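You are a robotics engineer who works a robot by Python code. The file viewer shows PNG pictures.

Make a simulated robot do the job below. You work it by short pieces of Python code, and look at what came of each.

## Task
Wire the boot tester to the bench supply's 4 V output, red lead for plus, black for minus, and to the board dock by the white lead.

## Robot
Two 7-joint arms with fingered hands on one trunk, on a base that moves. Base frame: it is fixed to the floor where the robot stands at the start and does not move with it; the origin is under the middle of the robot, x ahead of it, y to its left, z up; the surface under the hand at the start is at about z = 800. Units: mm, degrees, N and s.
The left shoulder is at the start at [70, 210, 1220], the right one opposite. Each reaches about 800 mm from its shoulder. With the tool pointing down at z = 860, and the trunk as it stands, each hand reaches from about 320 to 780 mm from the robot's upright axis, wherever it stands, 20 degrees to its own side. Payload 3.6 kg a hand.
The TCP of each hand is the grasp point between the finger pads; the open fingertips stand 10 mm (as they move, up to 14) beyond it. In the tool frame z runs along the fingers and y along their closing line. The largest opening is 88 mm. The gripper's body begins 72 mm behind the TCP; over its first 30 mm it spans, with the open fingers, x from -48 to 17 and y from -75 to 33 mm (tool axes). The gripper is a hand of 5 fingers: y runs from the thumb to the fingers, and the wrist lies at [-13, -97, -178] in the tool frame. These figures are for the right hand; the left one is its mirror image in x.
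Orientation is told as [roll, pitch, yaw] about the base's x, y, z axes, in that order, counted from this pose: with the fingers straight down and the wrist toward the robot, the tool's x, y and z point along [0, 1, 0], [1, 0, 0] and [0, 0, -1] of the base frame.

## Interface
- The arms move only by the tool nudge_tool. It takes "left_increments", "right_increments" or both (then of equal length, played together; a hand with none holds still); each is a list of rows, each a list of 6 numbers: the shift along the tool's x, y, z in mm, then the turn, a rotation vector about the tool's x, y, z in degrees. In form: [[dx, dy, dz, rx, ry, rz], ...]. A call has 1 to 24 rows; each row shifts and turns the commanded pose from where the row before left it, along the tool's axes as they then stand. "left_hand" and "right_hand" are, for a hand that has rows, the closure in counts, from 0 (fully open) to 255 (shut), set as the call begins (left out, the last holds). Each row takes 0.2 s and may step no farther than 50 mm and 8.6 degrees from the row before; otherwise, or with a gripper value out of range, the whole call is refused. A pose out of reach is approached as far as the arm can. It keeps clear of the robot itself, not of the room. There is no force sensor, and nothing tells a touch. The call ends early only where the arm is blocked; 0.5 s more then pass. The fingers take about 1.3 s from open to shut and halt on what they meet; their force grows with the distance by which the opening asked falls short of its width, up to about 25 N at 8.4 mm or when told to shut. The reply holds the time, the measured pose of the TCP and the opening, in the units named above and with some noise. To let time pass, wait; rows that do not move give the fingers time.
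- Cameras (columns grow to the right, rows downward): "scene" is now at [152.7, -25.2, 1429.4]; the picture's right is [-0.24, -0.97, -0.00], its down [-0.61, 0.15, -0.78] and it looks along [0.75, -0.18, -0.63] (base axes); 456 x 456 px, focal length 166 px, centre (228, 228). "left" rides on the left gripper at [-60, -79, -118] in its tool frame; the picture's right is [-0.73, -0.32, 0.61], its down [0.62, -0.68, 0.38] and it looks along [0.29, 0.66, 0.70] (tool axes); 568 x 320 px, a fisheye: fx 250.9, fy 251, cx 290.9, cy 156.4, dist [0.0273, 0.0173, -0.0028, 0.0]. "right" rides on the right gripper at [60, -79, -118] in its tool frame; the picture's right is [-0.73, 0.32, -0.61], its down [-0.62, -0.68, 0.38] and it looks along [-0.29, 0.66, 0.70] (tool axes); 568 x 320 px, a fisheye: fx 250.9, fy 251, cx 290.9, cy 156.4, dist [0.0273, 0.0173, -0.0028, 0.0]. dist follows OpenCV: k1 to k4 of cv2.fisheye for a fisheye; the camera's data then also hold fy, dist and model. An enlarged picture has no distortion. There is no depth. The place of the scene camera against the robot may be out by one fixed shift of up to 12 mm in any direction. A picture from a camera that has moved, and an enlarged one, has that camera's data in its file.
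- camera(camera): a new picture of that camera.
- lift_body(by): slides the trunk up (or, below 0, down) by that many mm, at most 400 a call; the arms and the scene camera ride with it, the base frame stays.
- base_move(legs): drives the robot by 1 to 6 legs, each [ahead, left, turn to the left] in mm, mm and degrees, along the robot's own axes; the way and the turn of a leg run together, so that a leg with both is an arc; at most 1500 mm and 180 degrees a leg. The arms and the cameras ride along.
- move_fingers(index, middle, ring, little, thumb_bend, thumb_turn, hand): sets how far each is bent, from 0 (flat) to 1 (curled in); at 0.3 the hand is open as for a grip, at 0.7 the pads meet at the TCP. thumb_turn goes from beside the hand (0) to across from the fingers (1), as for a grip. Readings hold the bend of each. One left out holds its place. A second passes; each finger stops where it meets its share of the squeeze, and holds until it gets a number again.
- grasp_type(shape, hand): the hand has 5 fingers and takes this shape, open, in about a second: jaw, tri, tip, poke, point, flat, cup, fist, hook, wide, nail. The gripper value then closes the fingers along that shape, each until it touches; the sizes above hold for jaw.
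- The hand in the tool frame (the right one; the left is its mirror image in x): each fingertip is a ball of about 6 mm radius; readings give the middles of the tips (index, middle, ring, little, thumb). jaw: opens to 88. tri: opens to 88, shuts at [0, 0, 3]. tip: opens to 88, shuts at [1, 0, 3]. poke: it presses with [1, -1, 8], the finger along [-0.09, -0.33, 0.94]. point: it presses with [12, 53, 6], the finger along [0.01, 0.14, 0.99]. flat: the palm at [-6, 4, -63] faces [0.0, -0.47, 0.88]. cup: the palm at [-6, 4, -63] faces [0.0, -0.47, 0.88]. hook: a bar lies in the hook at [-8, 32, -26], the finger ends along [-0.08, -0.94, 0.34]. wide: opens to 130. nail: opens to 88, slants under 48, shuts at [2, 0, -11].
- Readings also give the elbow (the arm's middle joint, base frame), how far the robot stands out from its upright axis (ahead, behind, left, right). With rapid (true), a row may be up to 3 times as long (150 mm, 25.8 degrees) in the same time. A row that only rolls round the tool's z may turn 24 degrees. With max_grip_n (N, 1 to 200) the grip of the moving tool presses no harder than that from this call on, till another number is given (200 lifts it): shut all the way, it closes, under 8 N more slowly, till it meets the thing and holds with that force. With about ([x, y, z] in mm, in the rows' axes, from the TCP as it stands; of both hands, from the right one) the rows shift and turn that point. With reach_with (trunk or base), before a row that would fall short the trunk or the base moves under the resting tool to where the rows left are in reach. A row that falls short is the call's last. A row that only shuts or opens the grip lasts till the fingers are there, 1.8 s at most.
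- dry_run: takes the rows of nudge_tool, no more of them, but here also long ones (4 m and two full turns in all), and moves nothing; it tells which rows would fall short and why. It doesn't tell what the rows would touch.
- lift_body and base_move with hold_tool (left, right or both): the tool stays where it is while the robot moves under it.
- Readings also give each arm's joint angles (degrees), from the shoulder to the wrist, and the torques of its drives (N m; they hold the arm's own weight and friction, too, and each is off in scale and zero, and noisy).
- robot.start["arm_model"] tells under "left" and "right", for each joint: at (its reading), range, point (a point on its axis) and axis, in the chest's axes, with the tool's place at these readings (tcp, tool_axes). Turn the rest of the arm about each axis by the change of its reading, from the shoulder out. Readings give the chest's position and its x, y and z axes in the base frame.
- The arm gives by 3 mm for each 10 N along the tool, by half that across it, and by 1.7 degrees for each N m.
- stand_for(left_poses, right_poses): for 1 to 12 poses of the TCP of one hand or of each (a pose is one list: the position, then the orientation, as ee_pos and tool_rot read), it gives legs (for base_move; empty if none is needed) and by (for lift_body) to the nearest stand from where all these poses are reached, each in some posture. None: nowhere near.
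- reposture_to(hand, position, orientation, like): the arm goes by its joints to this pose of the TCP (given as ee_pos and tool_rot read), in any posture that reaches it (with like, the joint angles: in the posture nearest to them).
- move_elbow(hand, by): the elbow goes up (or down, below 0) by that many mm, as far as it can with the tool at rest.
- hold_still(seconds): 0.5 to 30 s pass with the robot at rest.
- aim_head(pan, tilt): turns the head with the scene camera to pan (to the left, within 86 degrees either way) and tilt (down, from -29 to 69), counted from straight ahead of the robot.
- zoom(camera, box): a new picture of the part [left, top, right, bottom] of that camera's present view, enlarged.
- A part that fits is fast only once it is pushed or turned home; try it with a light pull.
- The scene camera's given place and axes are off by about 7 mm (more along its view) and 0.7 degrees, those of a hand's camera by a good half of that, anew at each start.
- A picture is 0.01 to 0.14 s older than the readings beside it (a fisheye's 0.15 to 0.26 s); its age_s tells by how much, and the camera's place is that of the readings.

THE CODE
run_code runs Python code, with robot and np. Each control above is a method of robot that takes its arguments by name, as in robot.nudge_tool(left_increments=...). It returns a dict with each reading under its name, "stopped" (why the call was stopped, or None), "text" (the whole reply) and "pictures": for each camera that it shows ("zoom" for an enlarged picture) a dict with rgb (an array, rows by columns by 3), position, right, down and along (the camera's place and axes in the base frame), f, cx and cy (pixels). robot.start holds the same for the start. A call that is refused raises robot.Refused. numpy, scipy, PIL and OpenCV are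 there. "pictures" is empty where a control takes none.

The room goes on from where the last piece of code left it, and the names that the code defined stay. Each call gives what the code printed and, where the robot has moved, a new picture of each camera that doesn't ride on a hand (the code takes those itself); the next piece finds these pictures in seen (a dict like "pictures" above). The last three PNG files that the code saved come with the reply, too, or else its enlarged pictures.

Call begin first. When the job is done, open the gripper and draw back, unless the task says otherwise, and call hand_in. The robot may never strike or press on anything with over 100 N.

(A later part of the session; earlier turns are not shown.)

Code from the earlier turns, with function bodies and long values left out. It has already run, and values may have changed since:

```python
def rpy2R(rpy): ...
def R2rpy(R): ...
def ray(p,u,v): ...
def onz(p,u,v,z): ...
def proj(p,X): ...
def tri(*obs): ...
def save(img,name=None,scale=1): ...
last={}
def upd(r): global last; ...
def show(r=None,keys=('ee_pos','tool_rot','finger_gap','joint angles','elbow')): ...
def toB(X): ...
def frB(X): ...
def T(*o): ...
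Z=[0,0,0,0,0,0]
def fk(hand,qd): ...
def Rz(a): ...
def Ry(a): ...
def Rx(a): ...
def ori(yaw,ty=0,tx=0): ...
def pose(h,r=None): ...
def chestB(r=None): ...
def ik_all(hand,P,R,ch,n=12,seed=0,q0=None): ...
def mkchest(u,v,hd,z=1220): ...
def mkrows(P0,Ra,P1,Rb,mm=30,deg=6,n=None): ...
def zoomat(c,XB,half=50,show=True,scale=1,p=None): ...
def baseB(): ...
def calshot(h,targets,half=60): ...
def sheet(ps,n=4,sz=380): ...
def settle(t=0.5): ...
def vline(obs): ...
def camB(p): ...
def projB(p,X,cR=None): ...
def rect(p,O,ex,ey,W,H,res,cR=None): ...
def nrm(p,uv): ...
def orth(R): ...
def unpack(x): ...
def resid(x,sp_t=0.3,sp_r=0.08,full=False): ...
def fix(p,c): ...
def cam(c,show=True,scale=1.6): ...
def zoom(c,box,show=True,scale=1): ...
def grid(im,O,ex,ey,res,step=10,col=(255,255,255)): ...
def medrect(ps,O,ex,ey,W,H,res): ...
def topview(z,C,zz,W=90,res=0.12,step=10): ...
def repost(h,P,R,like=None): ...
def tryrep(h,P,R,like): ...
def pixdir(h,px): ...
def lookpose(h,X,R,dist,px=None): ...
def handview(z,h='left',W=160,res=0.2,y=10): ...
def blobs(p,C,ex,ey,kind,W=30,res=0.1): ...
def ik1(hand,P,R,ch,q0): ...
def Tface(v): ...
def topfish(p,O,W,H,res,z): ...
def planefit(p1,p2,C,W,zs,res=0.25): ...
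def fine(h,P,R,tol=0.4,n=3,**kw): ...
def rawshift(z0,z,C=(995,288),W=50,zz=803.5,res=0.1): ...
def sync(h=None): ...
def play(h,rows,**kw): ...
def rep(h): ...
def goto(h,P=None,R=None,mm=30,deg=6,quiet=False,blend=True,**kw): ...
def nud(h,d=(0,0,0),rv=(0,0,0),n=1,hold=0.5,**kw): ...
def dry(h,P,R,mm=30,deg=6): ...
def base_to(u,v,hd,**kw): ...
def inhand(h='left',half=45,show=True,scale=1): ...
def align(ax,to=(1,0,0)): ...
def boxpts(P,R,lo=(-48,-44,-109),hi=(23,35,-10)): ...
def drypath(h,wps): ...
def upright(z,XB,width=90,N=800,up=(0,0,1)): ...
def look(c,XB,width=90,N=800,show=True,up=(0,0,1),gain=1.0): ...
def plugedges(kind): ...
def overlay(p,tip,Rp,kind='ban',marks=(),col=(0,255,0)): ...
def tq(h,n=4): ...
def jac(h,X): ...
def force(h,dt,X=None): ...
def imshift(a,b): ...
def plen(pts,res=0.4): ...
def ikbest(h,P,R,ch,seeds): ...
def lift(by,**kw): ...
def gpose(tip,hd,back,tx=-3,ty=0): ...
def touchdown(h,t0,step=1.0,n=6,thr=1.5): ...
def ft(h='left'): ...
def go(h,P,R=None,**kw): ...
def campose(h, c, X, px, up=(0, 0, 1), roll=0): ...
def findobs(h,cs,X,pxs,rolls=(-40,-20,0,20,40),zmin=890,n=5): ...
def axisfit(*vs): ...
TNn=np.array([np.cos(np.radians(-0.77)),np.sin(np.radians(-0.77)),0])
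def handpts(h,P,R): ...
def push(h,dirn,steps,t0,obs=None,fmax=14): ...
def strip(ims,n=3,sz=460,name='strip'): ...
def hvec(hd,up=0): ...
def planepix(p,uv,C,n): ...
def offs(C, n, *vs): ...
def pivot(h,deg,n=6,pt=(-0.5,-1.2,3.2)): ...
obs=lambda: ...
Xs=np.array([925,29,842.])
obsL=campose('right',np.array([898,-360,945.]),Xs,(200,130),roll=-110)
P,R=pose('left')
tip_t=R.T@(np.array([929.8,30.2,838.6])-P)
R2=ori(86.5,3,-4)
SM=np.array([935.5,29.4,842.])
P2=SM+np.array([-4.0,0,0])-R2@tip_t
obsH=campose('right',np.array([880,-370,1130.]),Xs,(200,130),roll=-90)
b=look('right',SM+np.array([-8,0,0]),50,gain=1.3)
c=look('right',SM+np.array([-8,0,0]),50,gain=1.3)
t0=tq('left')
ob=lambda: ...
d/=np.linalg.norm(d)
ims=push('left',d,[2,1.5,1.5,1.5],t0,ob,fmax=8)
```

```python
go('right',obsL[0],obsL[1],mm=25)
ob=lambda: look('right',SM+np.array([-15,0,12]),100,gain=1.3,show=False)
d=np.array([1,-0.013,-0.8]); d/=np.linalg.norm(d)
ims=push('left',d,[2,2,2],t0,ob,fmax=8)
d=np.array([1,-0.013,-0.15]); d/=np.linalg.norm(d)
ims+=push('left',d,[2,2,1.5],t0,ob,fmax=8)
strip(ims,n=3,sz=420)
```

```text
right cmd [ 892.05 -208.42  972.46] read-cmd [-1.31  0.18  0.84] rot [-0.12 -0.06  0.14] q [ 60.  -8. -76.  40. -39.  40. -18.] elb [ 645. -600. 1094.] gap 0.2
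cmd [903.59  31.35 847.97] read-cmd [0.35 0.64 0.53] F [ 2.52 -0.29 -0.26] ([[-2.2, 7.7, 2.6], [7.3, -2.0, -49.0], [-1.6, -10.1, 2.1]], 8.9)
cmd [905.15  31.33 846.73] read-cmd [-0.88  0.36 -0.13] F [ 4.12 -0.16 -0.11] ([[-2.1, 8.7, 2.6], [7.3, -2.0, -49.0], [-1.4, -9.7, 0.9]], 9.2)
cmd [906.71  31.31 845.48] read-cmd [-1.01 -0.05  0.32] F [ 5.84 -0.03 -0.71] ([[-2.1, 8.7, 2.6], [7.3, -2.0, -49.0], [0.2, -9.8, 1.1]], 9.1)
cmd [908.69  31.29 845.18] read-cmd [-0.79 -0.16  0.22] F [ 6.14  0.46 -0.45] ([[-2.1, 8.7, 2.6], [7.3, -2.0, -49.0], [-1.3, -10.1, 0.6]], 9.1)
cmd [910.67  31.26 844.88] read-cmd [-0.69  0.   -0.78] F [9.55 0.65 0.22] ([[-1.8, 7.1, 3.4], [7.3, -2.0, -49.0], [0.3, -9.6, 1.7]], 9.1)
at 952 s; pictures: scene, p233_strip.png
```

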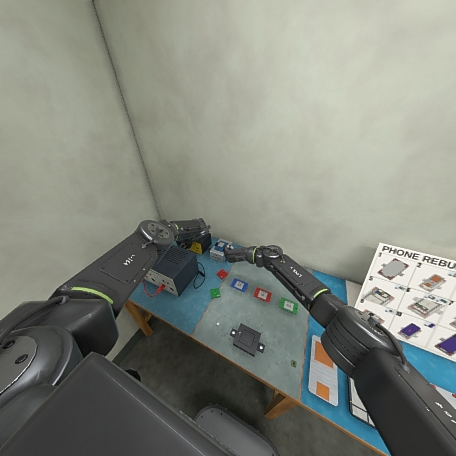

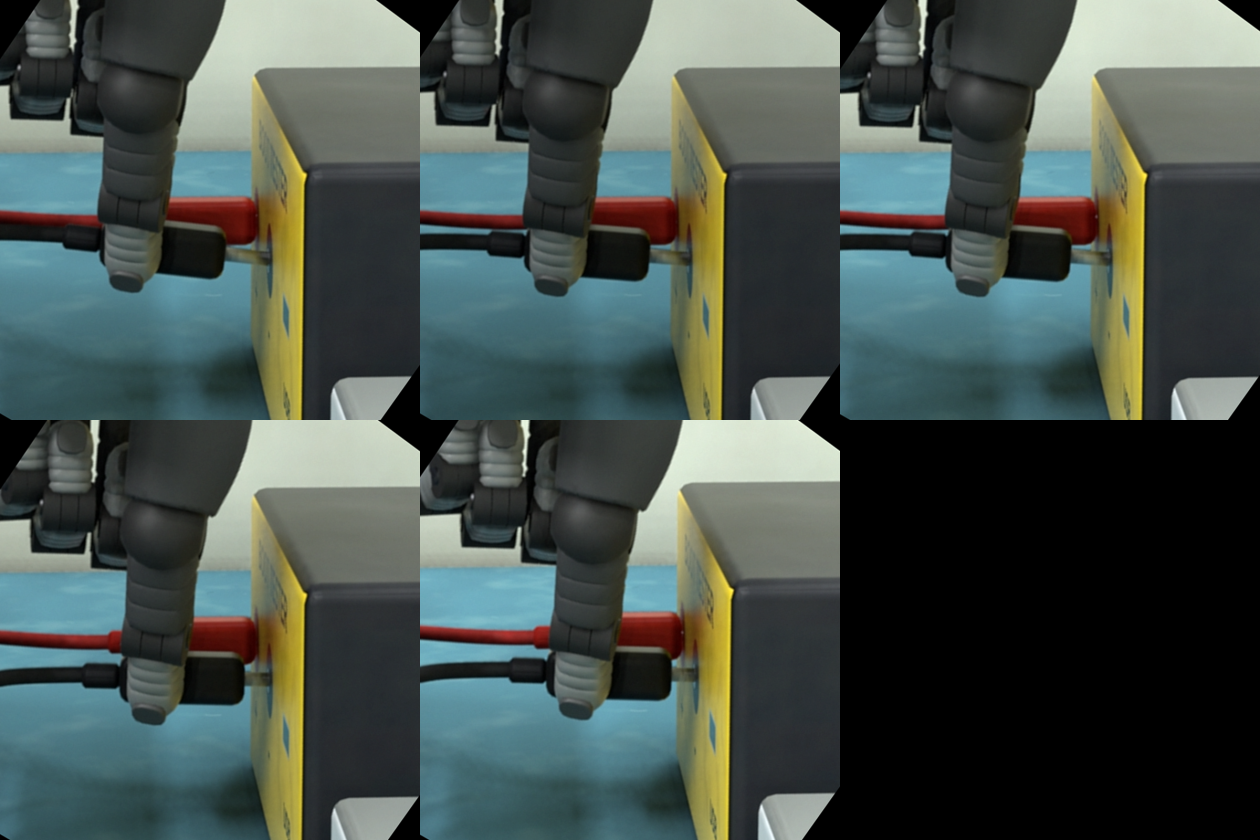

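```python
ob=lambda: look('right',SM+np.array([-12,0,4]),70,gain=1.3,show=False)
d=np.array([1,-0.013,0.02]); d/=np.linalg.norm(d)
ims=push('left',d,[1.5,1.5,1.5,1.5,1.5,1.5],t0,ob,fmax=14)
strip(ims,n=3,sz=420)
```

```text
cmd [912.17  31.24 844.91] read-cmd [-2.94  0.59 -0.31] F [11.15  0.79  0.72] ([[-1.1, 8.7, 3.2], [7.3, -2.0, -49.0], [0.6, -9.9, 0.2]], 9.0)
cmd [913.67  31.22 844.94] read-cmd [-1.96  0.26  0.06] F [11.34 -0.13  0.74] ([[-1.1, 8.7, 3.2], [7.3, -2.0, -49.0], [-0.5, -9.8, 2.3]], 9.0)
cmd [915.17  31.2  844.97] read-cmd [-1.17 -0.68 -0.47] F [ 7.61  0.84 -0.39] ([[-2.0, 7.5, 2.9], [7.3, -2.0, -49.0], [-1.7, -9.8, 1.6]], 9.1)
cmd [916.67  31.18 845.  ] read-cmd [-1.61 -1.23 -0.7 ] F [8.73 0.8  0.18] ([[-1.3, 8.4, 2.8], [7.3, -2.0, -49.0], [-1.0, -10.4, 1.7]], 9.0)
cmd [918.17  31.16 845.03] read-cmd [-2.14 -0.1  -0.53] F [10.79  2.    2.22] ([[-1.3, 8.4, 2.8], [7.3, -2.0, -49.0], [0.9, -10.2, 2.1]], 9.0)
cmd [919.67  31.14 845.06] read-cmd [-3.97  0.55 -1.36] F [12.76  2.02  3.1 ] ([[-1.3, 8.4, 2.8], [7.3, -2.0, -49.0], [0.9, -10.2, 2.1]], 9.0)
at 962 s; pictures: scene, p234_strip.png
```

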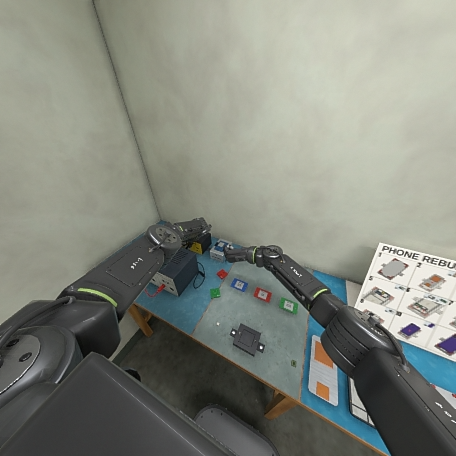

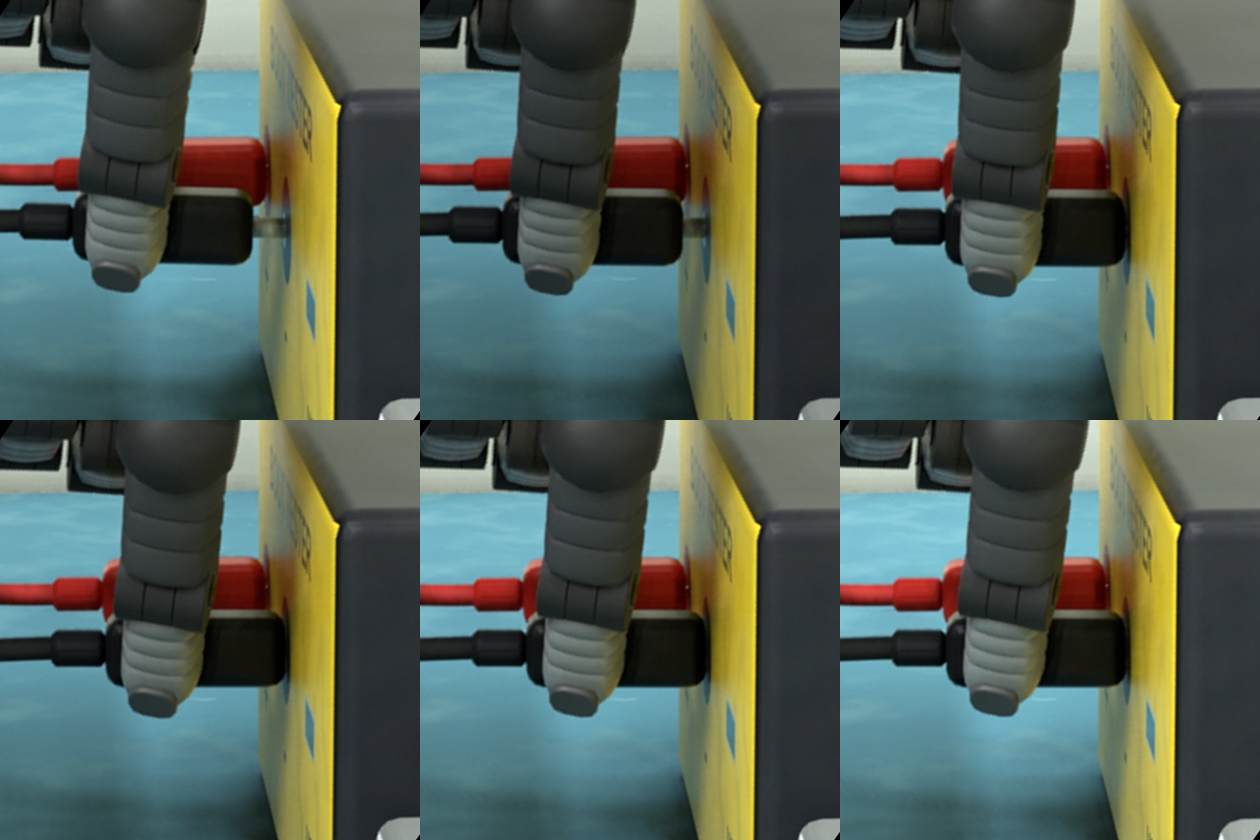

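```python
ims=push('left',-d,[4,2,1.2,1.0],t0,ob,fmax=14)
strip(ims,n=2,sz=480)
```

```text
cmd [915.67  31.2  844.98] read-cmd [-0.8   0.4  -0.68] F [5.43 1.44 1.51] ([[-1.3, 8.4, 2.8], [7.3, -2.0, -49.0], [-1.3, -9.4, 1.4]], 9.0)
cmd [913.67  31.22 844.94] read-cmd [ 1.11 -0.52  0.06] F [1.85 2.54 1.98] ([[-1.3, 8.4, 2.8], [7.3, -2.0, -49.0], [-1.0, -9.5, 1.5]], 8.8)
cmd [912.47  31.24 844.92] read-cmd [ 2.18 -0.47  0.08] F [1.66 3.09 1.56] ([[-1.3, 8.4, 2.8], [7.3, -2.0, -49.0], [-1.0, -9.5, 1.5]], 8.8)
cmd [911.47  31.25 844.9 ] read-cmd [ 1.14 -0.18  0.5 ] F [-2.24  2.43  0.59] ([[-1.3, 8.4, 2.8], [7.3, -2.0, -49.0], [-1.8, -10.0, 2.0]], 8.8)
at 968 s; pictures: scene, p235_strip.png
```

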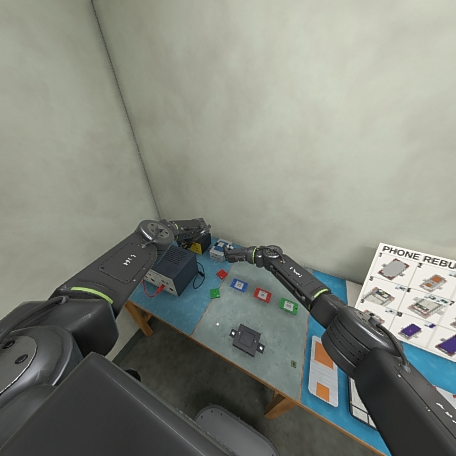

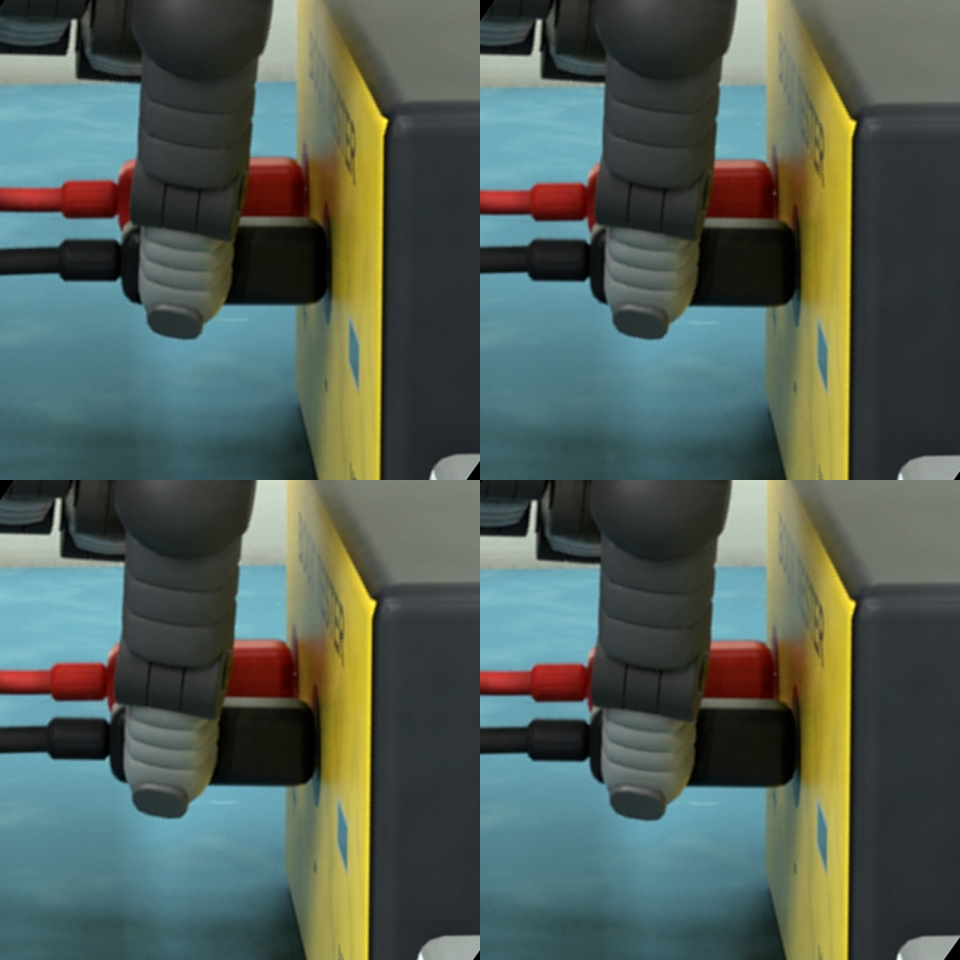

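```python
push('left',d,[3,3],t0,None,fmax=14)
push('left',-d,[3.3],t0,None,fmax=14)
play('left',[Z]*4,left_hand=185)
settle(0.6); print(ft())
P,R=pose('left')
go('left',np.array([908,29,880.]),R,mm=8)
go('right',obsL[0]+np.array([0,-60,0]),obsL[1],mm=25)
go('left',np.array([905,10,990.]),ori(80,-3,-6),mm=20)
settle(0.6)
b=look('right',SM+np.array([-20,0,0]),90,gain=1.3)
z=zoomat('scene',np.array([780,-120,830.]),45)
```

```text
cmd [914.47  31.21 844.96] read-cmd [-0.42 -0.56 -0.06] F [2.09 2.74 0.43] ([[-1.3, 8.4, 2.8], [7.3, -2.0, -49.0], [-0.4, -9.5, 1.8]], 8.8)
cmd [917.47  31.17 845.02] read-cmd [-0.91  0.2  -1.02] F [7.62 1.71 0.59] ([[-1.3, 8.4, 2.8], [7.3, -2.0, -49.0], [0.8, -10.3, 2.4]], 8.8)
cmd [914.17  31.21 844.95] read-cmd [ 0.28 -0.2  -0.75] F [ 2.52 -0.01  0.19] ([[-1.3, 8.4, 2.8], [7.3, -2.0, -49.0], [0.1, -9.7, 1.8]], 8.8)
([[0.3, 17.9, 2.8], [7.7, -3.1, -39.9], [-0.1, -18.7, 3.2]], 23.6)
left cmd [908.  29. 880.] read-cmd [-0.55 -0.39 -0.2 ] rot [ 0.09 -0.11 -0.01] q [  83.   37. -123.   47.   69.  -71.  110.] elb [ 635.  -82. 1192.] gap 23.6
right cmd [ 892.05 -268.42  972.46] read-cmd [-1.29  0.72  0.94] rot [-0.12 -0.06  0.04] q [ 61.   5. -81.  55. -34.  37. -17.] elb [ 658. -668. 1093.] gap 0.2
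left cmd [905.  10. 990.] read-cmd [ 0.18 -0.18  1.  ] rot [0.16 0.29 0.02] q [ 101.   49. -125.   75.   61.  -78.  116.] elb [ 600.  -36. 1266.] gap 23.6
at 982 s; pictures: scene, p236_uright.png, p237_zscene.png
```

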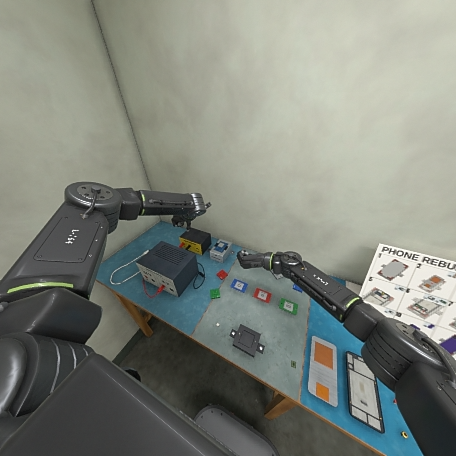

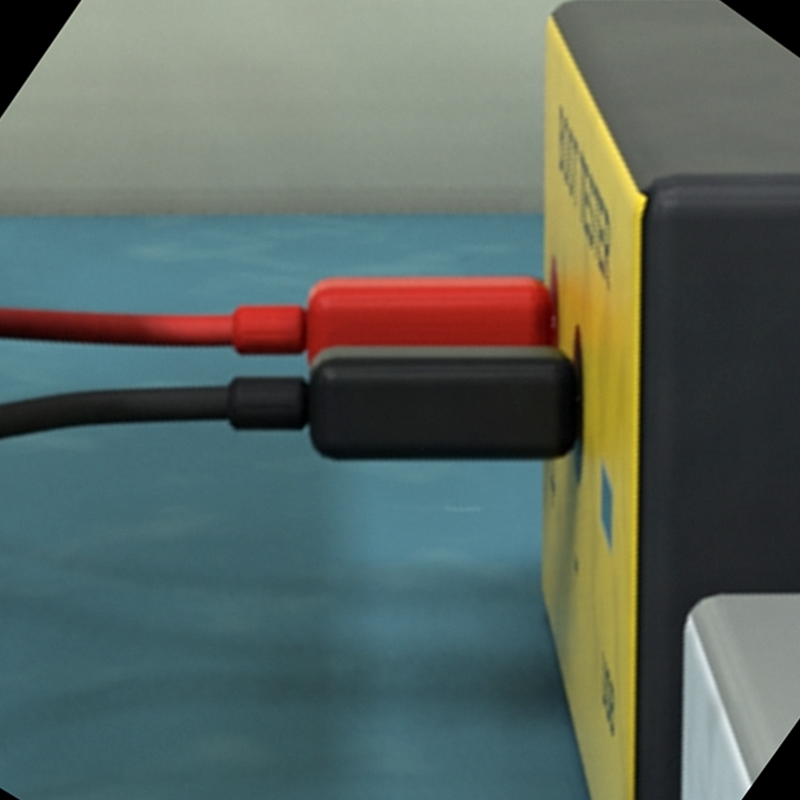

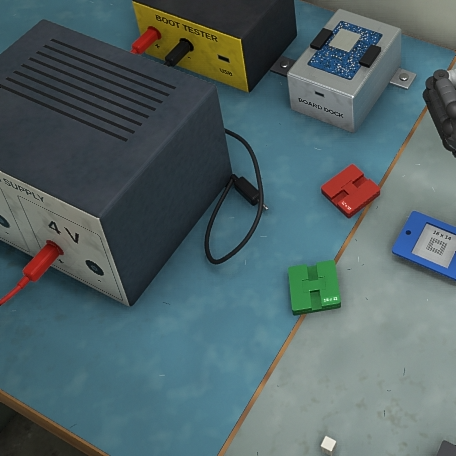

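```python
X=np.array([820,-120,810.])
go('left',np.array([850,-100,990.]),ori(60,-3,-6),mm=20)
settle(0.6)
a=look('left',X,190,gain=1.3,show=True,up=(1,0,0)); b=look('right',X,190,gain=1.3)
```

```text
left cmd [ 850. -100.  990.] read-cmd [-1.28  0.42 -0.7 ] rot [ 0.34  0.17 -0.08] q [ 108.   54. -128.  107.   52.  -82.  122.] elb [ 571.  -13. 1279.] gap 23.6
at 985 s; pictures: scene, p238_uleft.png, p239_uright.png
```

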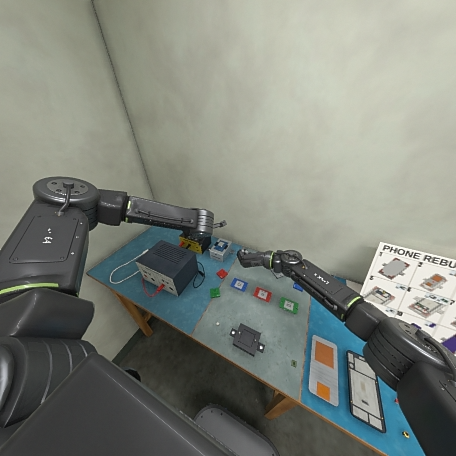

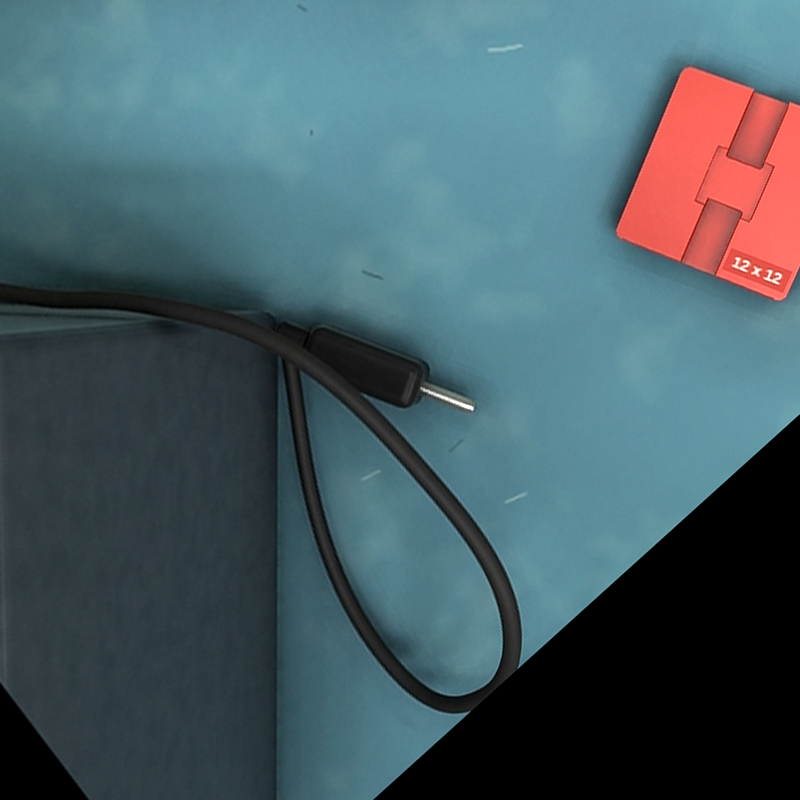

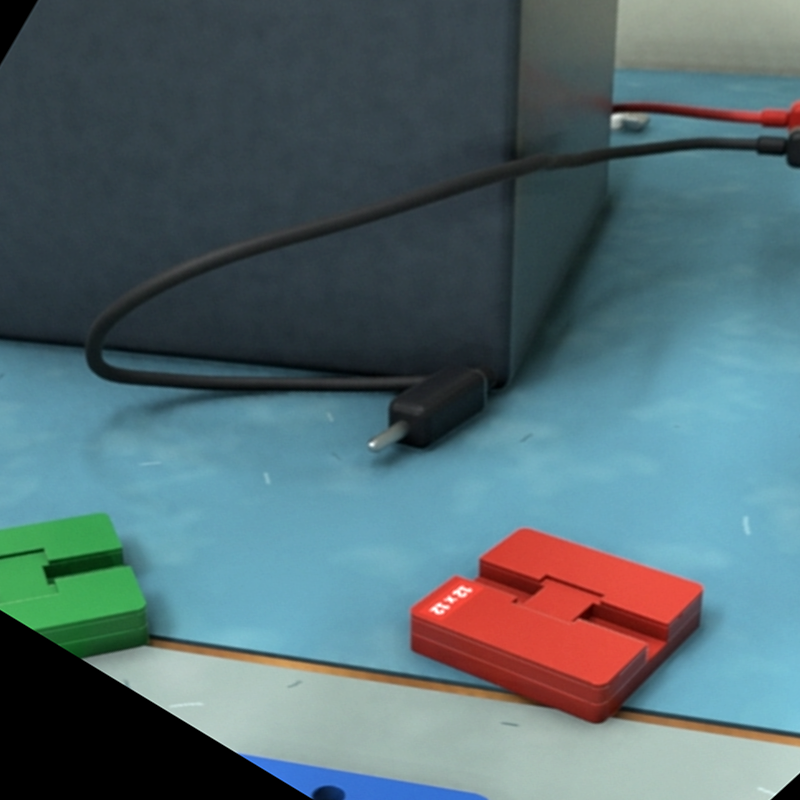

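```python
r=axisfit((a,(476,407),(283,333)),(b,(372,447),(495,378)))
print(T((a,422,387),(b,405,428)), T((a,283,333),(b,495,378)))
print('corner',T((a,274,318),(b,507,385)))
tip=r[0]; hd=np.degrees(np.arctan2(r[1][1],r[1][0]))
Pg,Rg=gpose(tip,hd,25,-4,30); print(Pg,Rg)
Pg=np.array([Pg[0],Pg[1],811.])
hp=handpts('left',Pg,Rg); hp=np.array(hp); print(hp.shape)
m=(hp[:,0]<850)&(hp[:,2]<935); print('max v near the supply',hp[m][:,1].max())
print(drypath('left',[(np.array([810,-190,960.]),ori(20,15,-4)),(Pg-100*Rg[:,2],Rg),(Pg,Rg)]))
```

```text
tip [ 818.1  -137.51  805.4 ] [0.3, 0.3] heading -108.6 pitch up 2.9
(array([ 822.49, -124.03,  804.74]), [0.3, 0.3]) (array([836.13, -88.14, 804.59]), [0.9, 0.9])
corner (array([839.21, -84.67, 801.55]), [0.4, 0.4])
[ 826.06 -113.81] [[ 0.28  0.93  0.22]
 [ 0.82 -0.35  0.45]
 [ 0.5   0.06 -0.86]]
()
Traceback (most recent call last):
  File "code160", line 9, in <module>
    m=(hp[:,0]<850)&(hp[:,2]<935); print('max v near the supply',hp[m][:,1].max())
       ~~^^^^^
IndexError: too many indices for array: array is 0-dimensional, but 2 were indexed
at 985 s; pictures: none, as the robot has not moved
```

```python
hp=handpts('left',Pg,Rg); print(type(hp), list(hp.keys()) if isinstance(hp,dict) else None)
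if isinstance(hp,dict):
    for k,v in hp.items():
        v=np.array(v); m=(v[:,0]<850)&(v[:,2]<935)
        print(k, v.shape, np.round(v.min(0)), np.round(v.max(0)), np.round(v[m][:,1].max()) if m.any() else None)
print(drypath('left',[(np.array([810,-190,960.]),ori(20,15,-4)),(Pg-100*Rg[:,2],Rg),(Pg,Rg)]))
```

```text
<class 'dict'> ['ringPIP', 'litPIP', 'litMCP', 'idxDIP', 'idxPIP', 'idxMCP', 'thbase', 'cam']
Traceback (most recent call last):
  File "code161", line 5, in <module>
    v=np.array(v); m=(v[:,0]<850)&(v[:,2]<935)
                      ~^^^^^
IndexError: too many indices for array: array is 1-dimensional, but 2 were indexed
at 985 s; pictures: none, as the robot has not moved
```

```python
for k,v in hp.items(): print(k,np.round(v))
print(drypath('left',[(np.array([810,-190,960.]),ori(20,15,-4)),(Pg-100*Rg[:,2],Rg),(Pg,Rg)]))
```

```text
ringPIP [ 839. -101.  849.]
litPIP [838. -96. 863.]
litMCP [ 837. -113.  898.]
idxDIP [ 844. -138.  811.]
idxPIP [ 848. -151.  828.]
idxMCP [ 824. -167.  861.]
thbase [ 764. -145.  854.]
cam [ 709. -189.  878.]
('every row is in reach', 15)
at 985 s; pictures: scene
```

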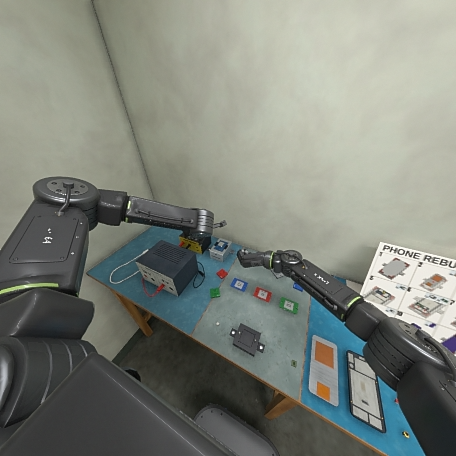

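```python
La=[(0,293),(100,300),(180,312),(250,335),(300,358),(350,395),(400,448),(450,508),(490,570),(510,630),(505,675),(480,700),(450,705),(410,685),(360,625),(320,530),(298,430),(288,360)]
Lb=[(760,146),(700,145),(620,153),(550,162),(500,172),(400,205),(300,235),(220,258),(150,295),(105,330),(94,355),(110,375),(160,383),(250,386),(350,384),(420,382)]
def dens(L,n=8):
    L=np.array(L,float); return np.array([L[i]+(L[i+1]-L[i])*t for i in range(len(L)-1) for t in np.arange(n)/n])
Db=dens(Lb)
for i,pa in enumerate(La[2:12]):
    best=min([(sum(T((a,*pa),(b,*q))[1]),k) for k,q in enumerate(Db[:88])])
    print(pa,np.round(T((a,*pa),(b,*Db[best[1]]))[0]),round(best[0],1))
```

```text
(180, 312) [842. -87. 860.] 0.6
(250, 335) [ 837. -103.  861.] 1.0
(300, 358) [ 833. -114.  862.] 0.2
(350, 395) [ 826. -124.  861.] 0.6
(400, 448) [ 815. -134.  859.] 0.4
(450, 508) [ 804. -144.  856.] 0.4
(490, 570) [ 791. -151.  853.] 0.2
(510, 630) [ 777. -154.  846.] 0.8
(505, 675) [ 764. -151.  836.] 0.2
(480, 700) [ 754. -143.  825.] 0.0
at 985 s; pictures: none, as the robot has not moved
```

```python
Pr,Rr=pose('right')
go('right',Pr+np.array([0,-90,30.]),Rr,mm=25)
go('left',np.array([880,-110,1000.]),ori(70,-3,-10),mm=20)
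lift(45); sync('left'); sync('right')
base_to(150,-480,0); sync('left'); sync('right'); rep('left'); rep('right')
upd(robot.grasp_type(shape='poke',hand='left'))
print(last['left_fingertips'], last['left_bend'])
for yaw,tx in [(90,-20),(70,-20),(90,-10),(60,-15)]:
    R_=ori(yaw,0,tx)
    print(yaw,tx,drypath('left',[(np.array([775,-130,900.]),R_),(np.array([775,-130,815.]),R_),(np.array([650,-150,815.]),R_)]))
```

```text
right cmd [ 890.88 -357.44 1003.4 ] read-cmd [ 0.43 -0.8  -2.6 ] rot [ 0.  0. -0.] q [ 63.  22. -81.  72. -33.  39. -13.] elb [ 651. -758. 1104.] gap 0.2
left cmd [ 880. -110. 1000.] read-cmd [ 1.04 -2.05  0.2 ] rot [ 0.18 -0.12 -0.34] q [ 113.   39. -138.   97.   63.  -81.  132.] elb [ 617.  -70. 1311.] gap 23.6
chest [ 316.04 -462.08 1276.2 ] L [ 881.56 -111.75 1044.2 ] R [ 891.68 -358.11 1046.1 ]
base (array([ 148.53, -483.5 ]), 0.5) L [ 721.93 -131.39 1045.  ] R [ 731.93 -378.01 1045.5 ] [601.0, 267.0, 468.0, 368.0]
left cmd [ 721.93 -131.39 1045.  ] read-cmd [0. 0. 0.] rot [0. 0. 0.] q [ 114.   39. -139.   97.   63.  -81.  132.] elb [ 455.  -93. 1359.] gap 23.6
right cmd [ 731.93 -378.01 1045.5 ] read-cmd [0. 0. 0.] rot [0. 0. 0.] q [ 64.  22. -82.  72. -32.  38. -13.] elb [ 493. -780. 1155.] gap 0.2
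[[-0.5, 4.6, 3.9], [8.4, -1.7, -34.7], [20.3, -5.7, -42.6], [31.2, -7.2, -47.7], [-9.1, 0.8, -33.3]] [0.68, 0.9, 0.92, 0.93, 1.0, 0.94]
90 -20 ('left hand would fall short: row 5, 6, 7, 10, 11 (row 5: the arm is stretched; short by 5.0 mm and 0.0 degrees; the last pose is in reach with the trunk moved by 50.0 mm; with reach_with the robot looks for a place from which the rows are in reach)', 11)
70 -20 ('every row is in reach', 11)
90 -10 ('left hand would fall short: row 6, 7 (row 6: the arm is stretched; short by 9.0 mm and 0.0 degrees; another posture of the arm reaches the last pose; with reach_with the robot looks for a place from which the rows are in reach)', 11)
60 -15 ('every row is in reach', 11)
at 993 s; pictures: scene
```

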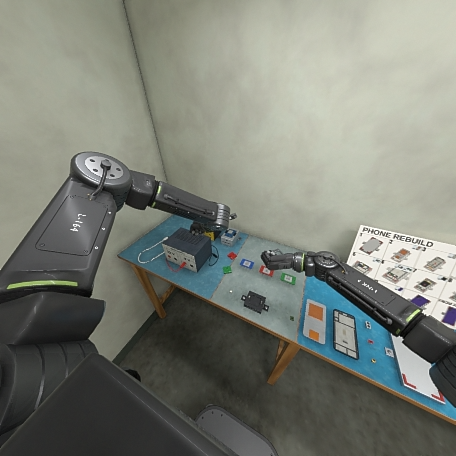

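```python
R_=ori(72,0,-20)
ftip=np.array([-0.5,4.6,3.9])
def fingerat(X,R): return np.array(X,float)-R@ftip
go('left',fingerat((775,-129,910),R_),R_,mm=20)
Pc,Rc=campose('right',np.array([700,-470,1010.]),np.array([750,-120,815.]),(200,130),roll=-100)
go('right',Pc,Rc,mm=25)
go('left',fingerat((775,-129,850),R_),R_,mm=10)
settle(0.5)
X=np.array([780,-125,825.])
a=look('left',X,130,gain=1.3,up=(1,0,0)); b=look('right',X,200,gain=1.3)
```

```text
left cmd [ 772.78 -134.23  912.09] read-cmd [0.6  2.31 0.71] rot [-0.12 -0.06 -0.13] q [  88.   20. -140.   63.   60.  -76.  135.] elb [ 515. -178. 1246.] gap 0.0
right cmd [ 716.92 -317.   1001.58] read-cmd [ 0.38 -1.03  3.32] rot [-0.06  0.15 -0.17] q [  76.   12. -102.   73.  -36.   21.   14.] elb [ 519. -726. 1197.] gap 0.2
left cmd [ 772.78 -134.23  852.09] read-cmd [-1.99  0.38 -0.79] rot [-0.22 -0.03 -0.13] q [  76.   17. -135.   49.   55.  -73.  133.] elb [ 505. -201. 1188.] gap 0.0
at 1000 s; pictures: scene, p240_uleft.png, p241_uright.png
```

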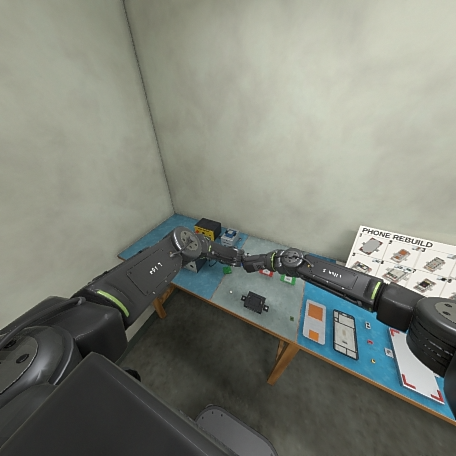

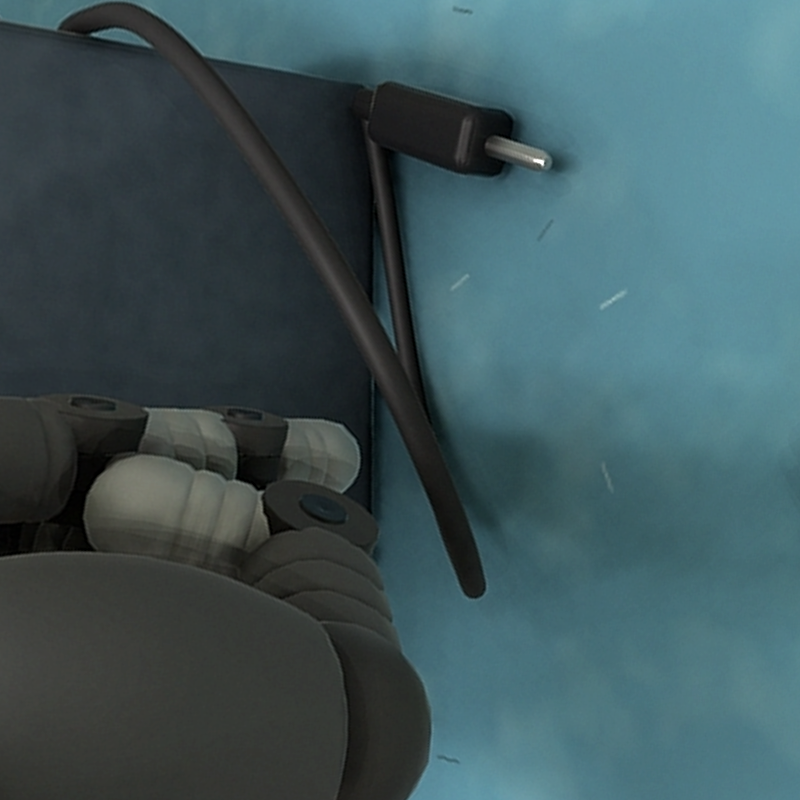

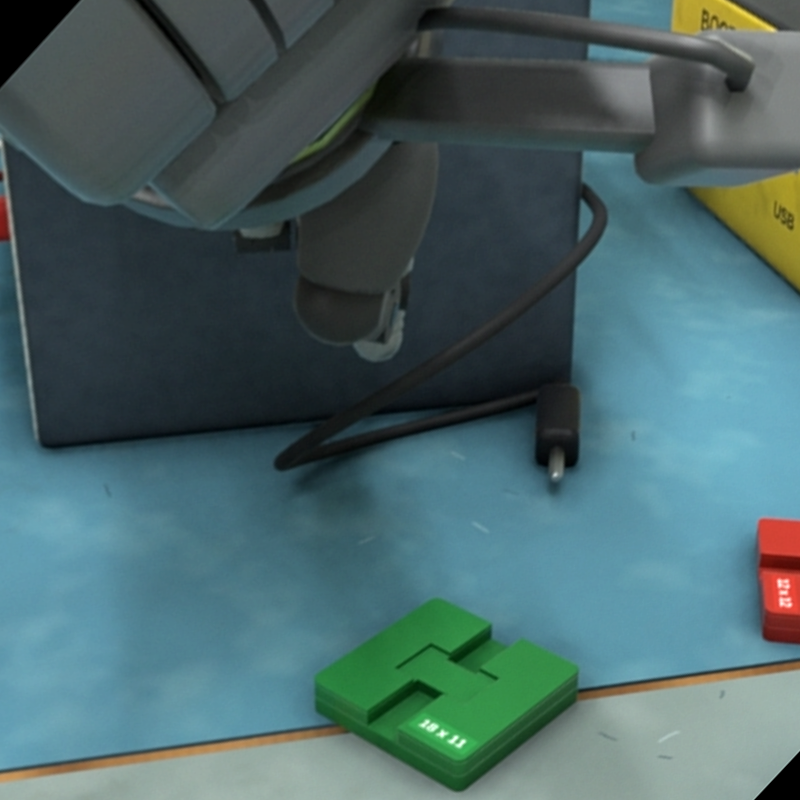

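```python
go('left',fingerat((775,-129,822),R_),R_,mm=6)
go('left',fingerat((772,-129,811),R_),R_,mm=4)
settle(0.5)
b0=look('right',X,200,gain=1.3,show=False)
go('left',fingerat((715,-132,811),R_),R_,mm=6)
settle(0.5)
X=np.array([750,-125,815.])
a=look('left',X+np.array([20,0,0]),130,gain=1.3,up=(1,0,0),show=False); b=look('right',X,200,gain=1.3,show=False)
strip([b0['rgb'],b['rgb'],a['rgb']],n=2,sz=560)
```

```text
left cmd [ 772.78 -134.23  824.09] read-cmd [-0.03  0.26 -0.29] rot [ 0.04 -0.21 -0.07] q [  69.   13. -131.   38.   53.  -70.  130.] elb [ 496. -222. 1155.] gap 0.0
left cmd [ 769.78 -134.23  813.09] read-cmd [ 1.99 -1.38 -0.09] rot [ 0.07 -0.12 -0.03] q [  67.   13. -128.   36.   50.  -70.  130.] elb [ 491. -221. 1141.] gap 0.0
left cmd [ 712.78 -137.23  813.09] read-cmd [ 0.35 -0.02  1.01] rot [ 0.04 -0.21 -0.07] q [  72.   23. -130.   63.   44.  -80.  143.] elb [ 491. -168. 1169.] gap 0.0
at 1006 s; pictures: scene, p242_strip.png
```

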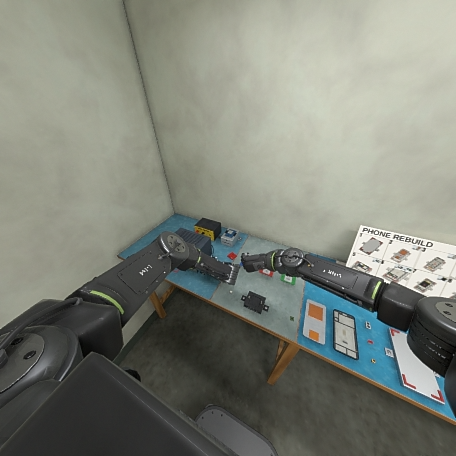

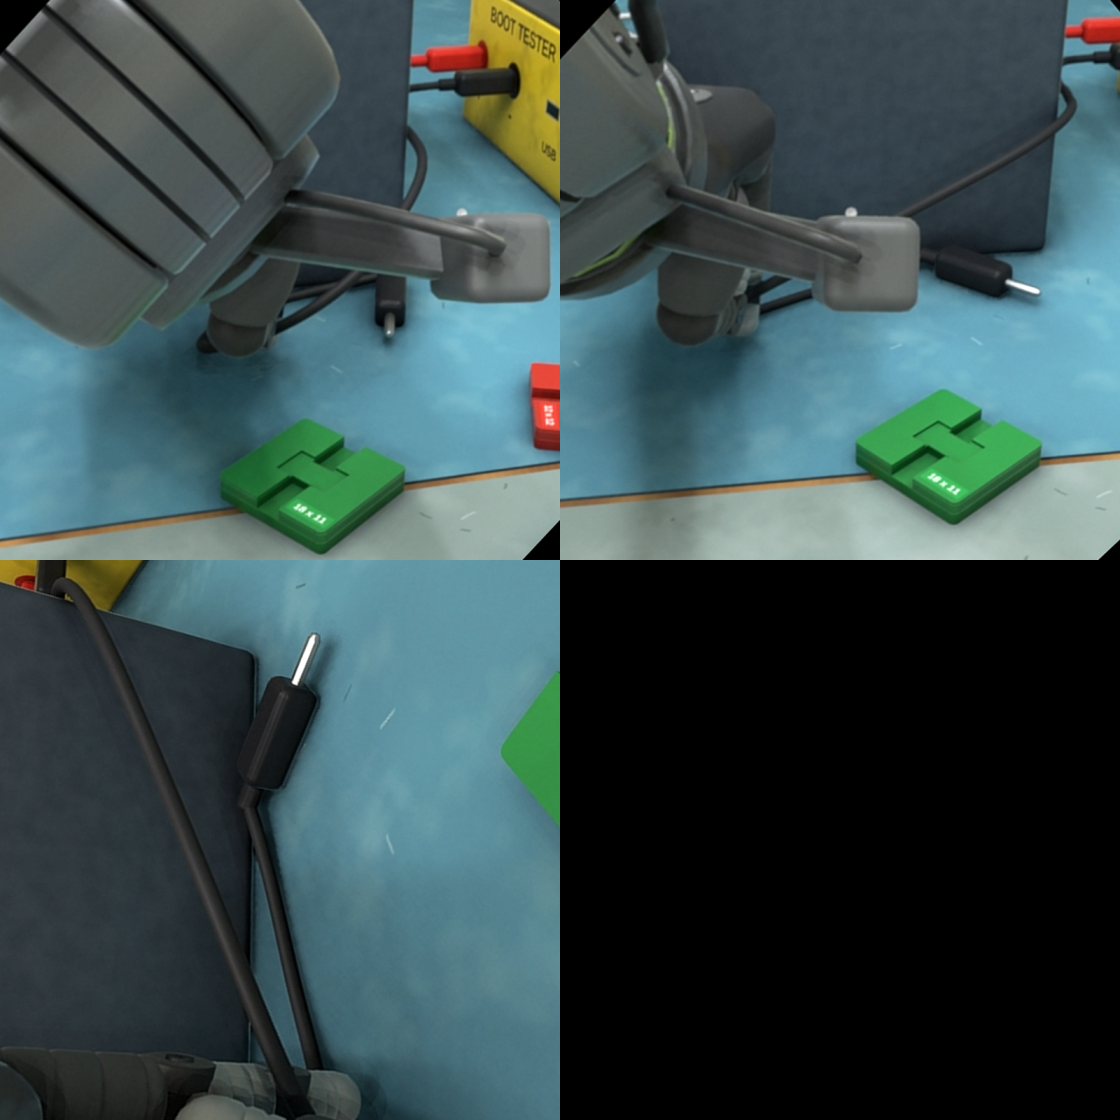

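```python
R_=ori(66,0,-17)
go('left',fingerat((680,-138,811),R_),R_,mm=5,deg=1.5)
settle(0.5)
X=np.array([730,-120,810.])
a=look('left',X,130,gain=1.3,up=(1,0,0)); b=look('right',X,200,gain=1.3)
```

```text
left cmd [ 677.29 -142.86  813.38] read-cmd [ 3.47 -0.62  0.72] rot [ 0.31 -0.03  0.23] q [  74.   30. -131.   78.   39.  -80.  147.] elb [ 479. -136. 1187.] gap 0.0
at 1009 s; pictures: scene, p243_uleft.png, p244_uright.png
```

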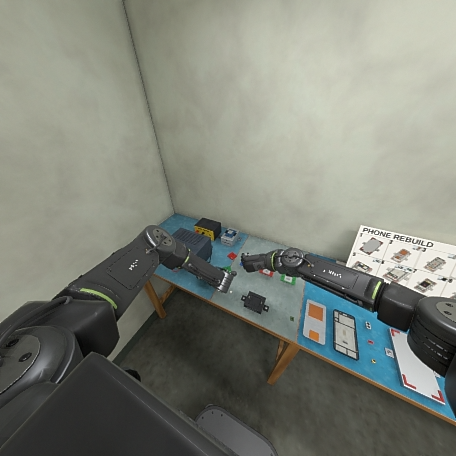

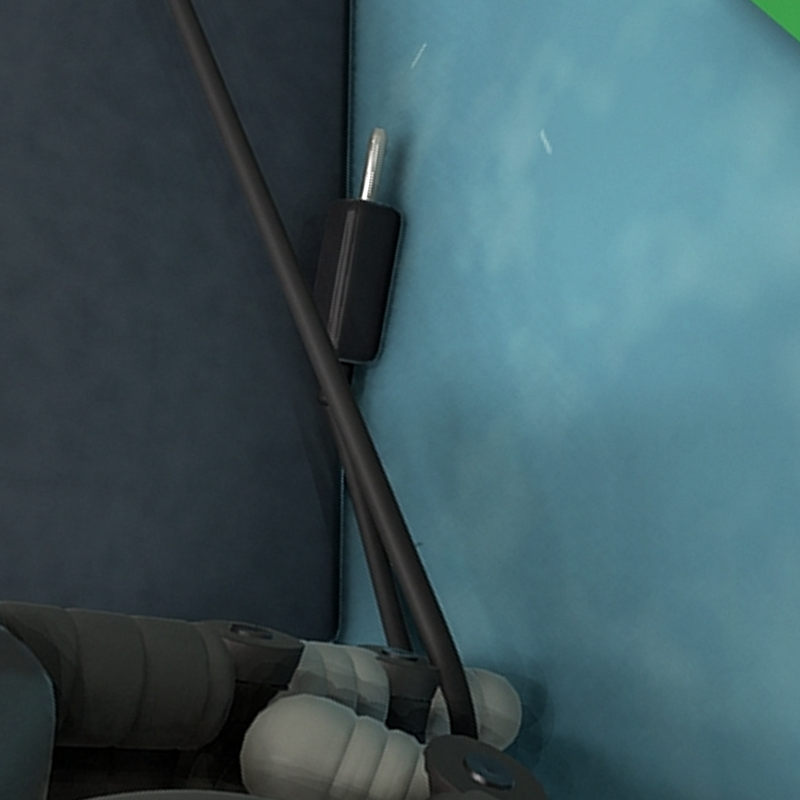

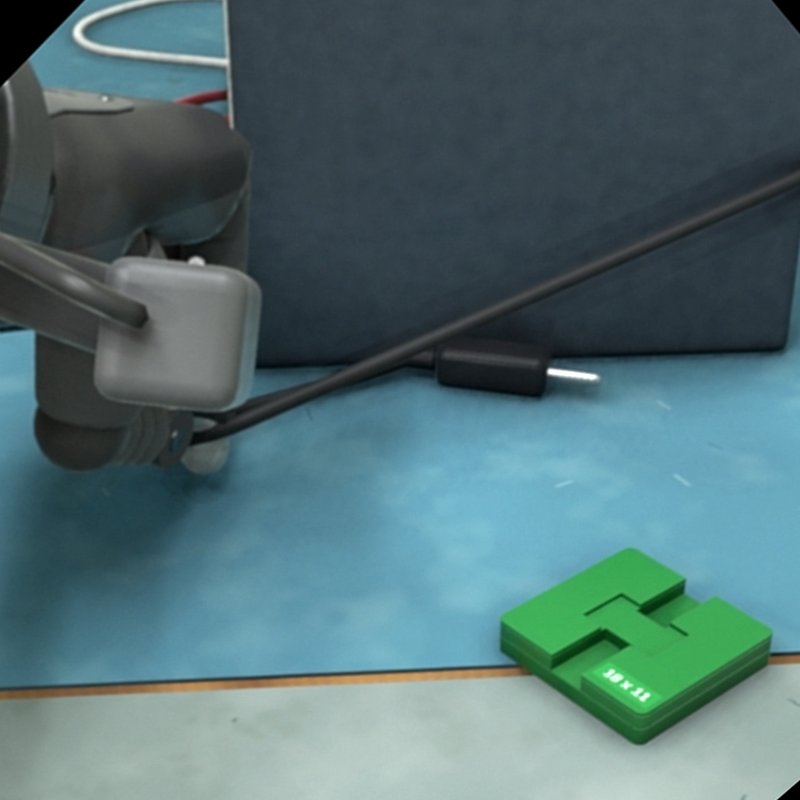

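```python
R_=ori(55,0,-14)
go('left',fingerat((672,-175,811),R_),R_,mm=5,deg=2)
go('left',fingerat((662,-186,811),R_),R_,mm=4,deg=2)
settle(0.5)
X=np.array([700,-140,808.])
a=look('left',X,130,gain=1.3,up=(1,0,0)); b=look('right',X,200,gain=1.3)
```

```text
left cmd [ 668.49 -179.14  813.67] read-cmd [2.23 2.55 2.03] rot [ 0.11 -0.19  0.48] q [  76.   32. -133.   87.   32.  -78.  146.] elb [ 483. -127. 1193.] gap 0.0
left cmd [ 658.49 -190.14  813.67] read-cmd [-1.6  -1.44 -0.97] rot [-0.13  0.33 -0.05] q [  76.   30. -134.   90.   33.  -80.  148.] elb [ 483. -132. 1192.] gap 0.0
at 1014 s; pictures: scene, p245_uleft.png, p246_uright.png
```

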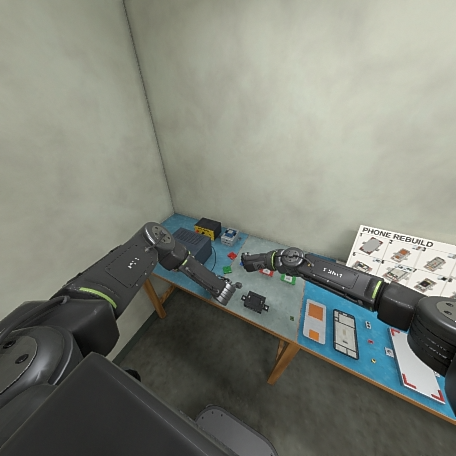

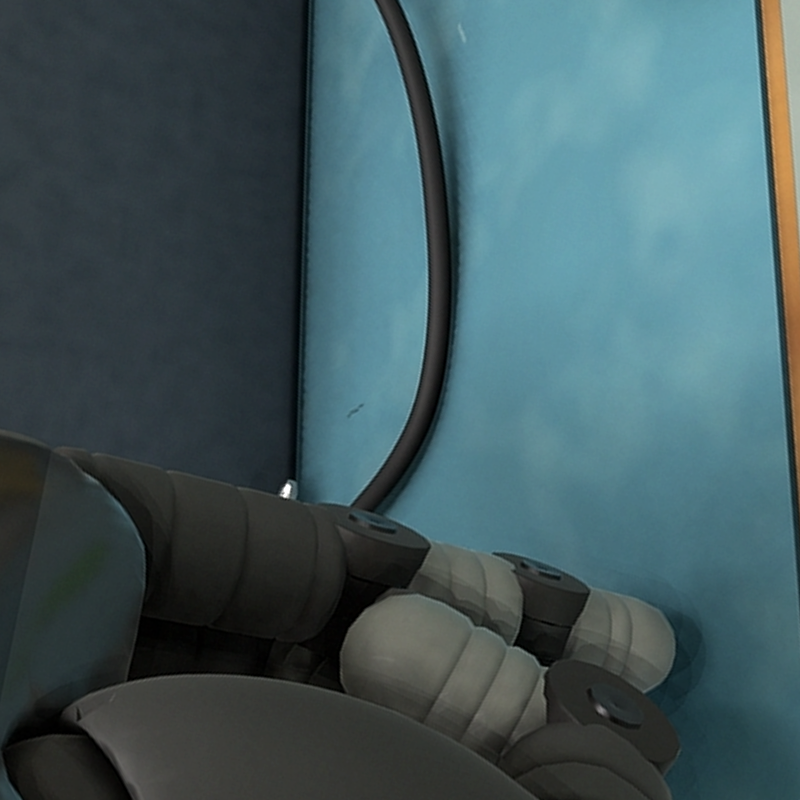

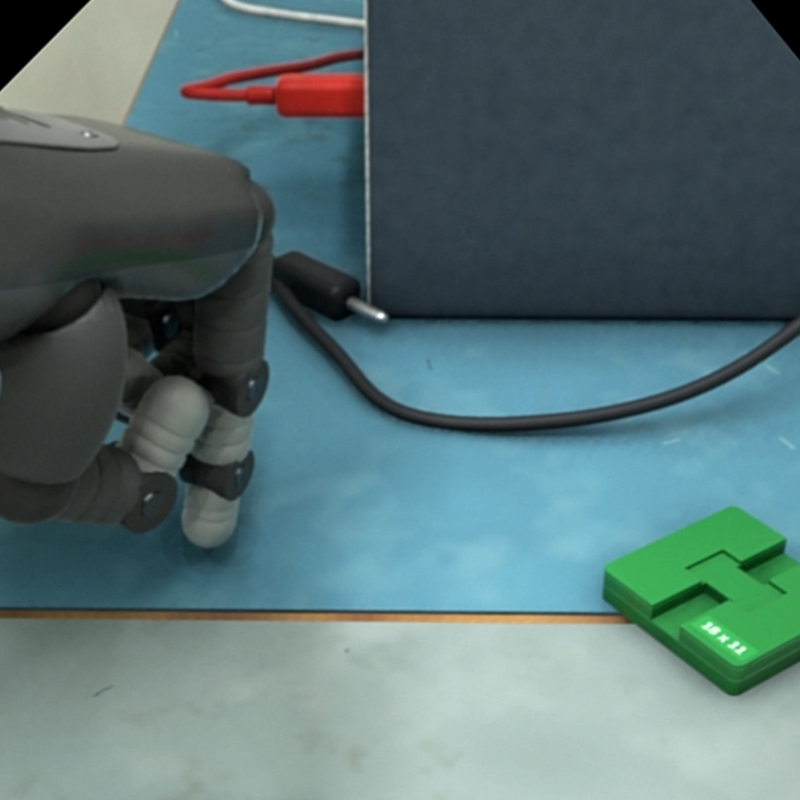

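```python
go('left',fingerat((655,-186,870),R_),R_,mm=10)
go('left',np.array([640,-60,930.]),ori(70,0,-8),mm=15)
settle(0.5)
X=np.array([680,-95,808.])
a=look('left',X,130,gain=1.3,up=(1,0,0)); b=look('right',X,150,gain=1.3)
```

```text
left cmd [ 651.49 -190.14  872.67] read-cmd [-1.18 -1.24 -1.07] rot [-0.05  0.27 -0.15] q [  89.   31. -142.  101.   40.  -81.  152.] elb [ 490. -126. 1251.] gap 0.0
left cmd [640. -60. 930.] read-cmd [-1.97 -1.45 -1.3 ] rot [ 0.1   0.28 -0.26] q [ 100.   54. -140.  103.   46.  -76.  138.] elb [ 417.  -35. 1293.] gap 0.0
at 1019 s; pictures: scene, p247_uleft.png, p248_uright.png
```

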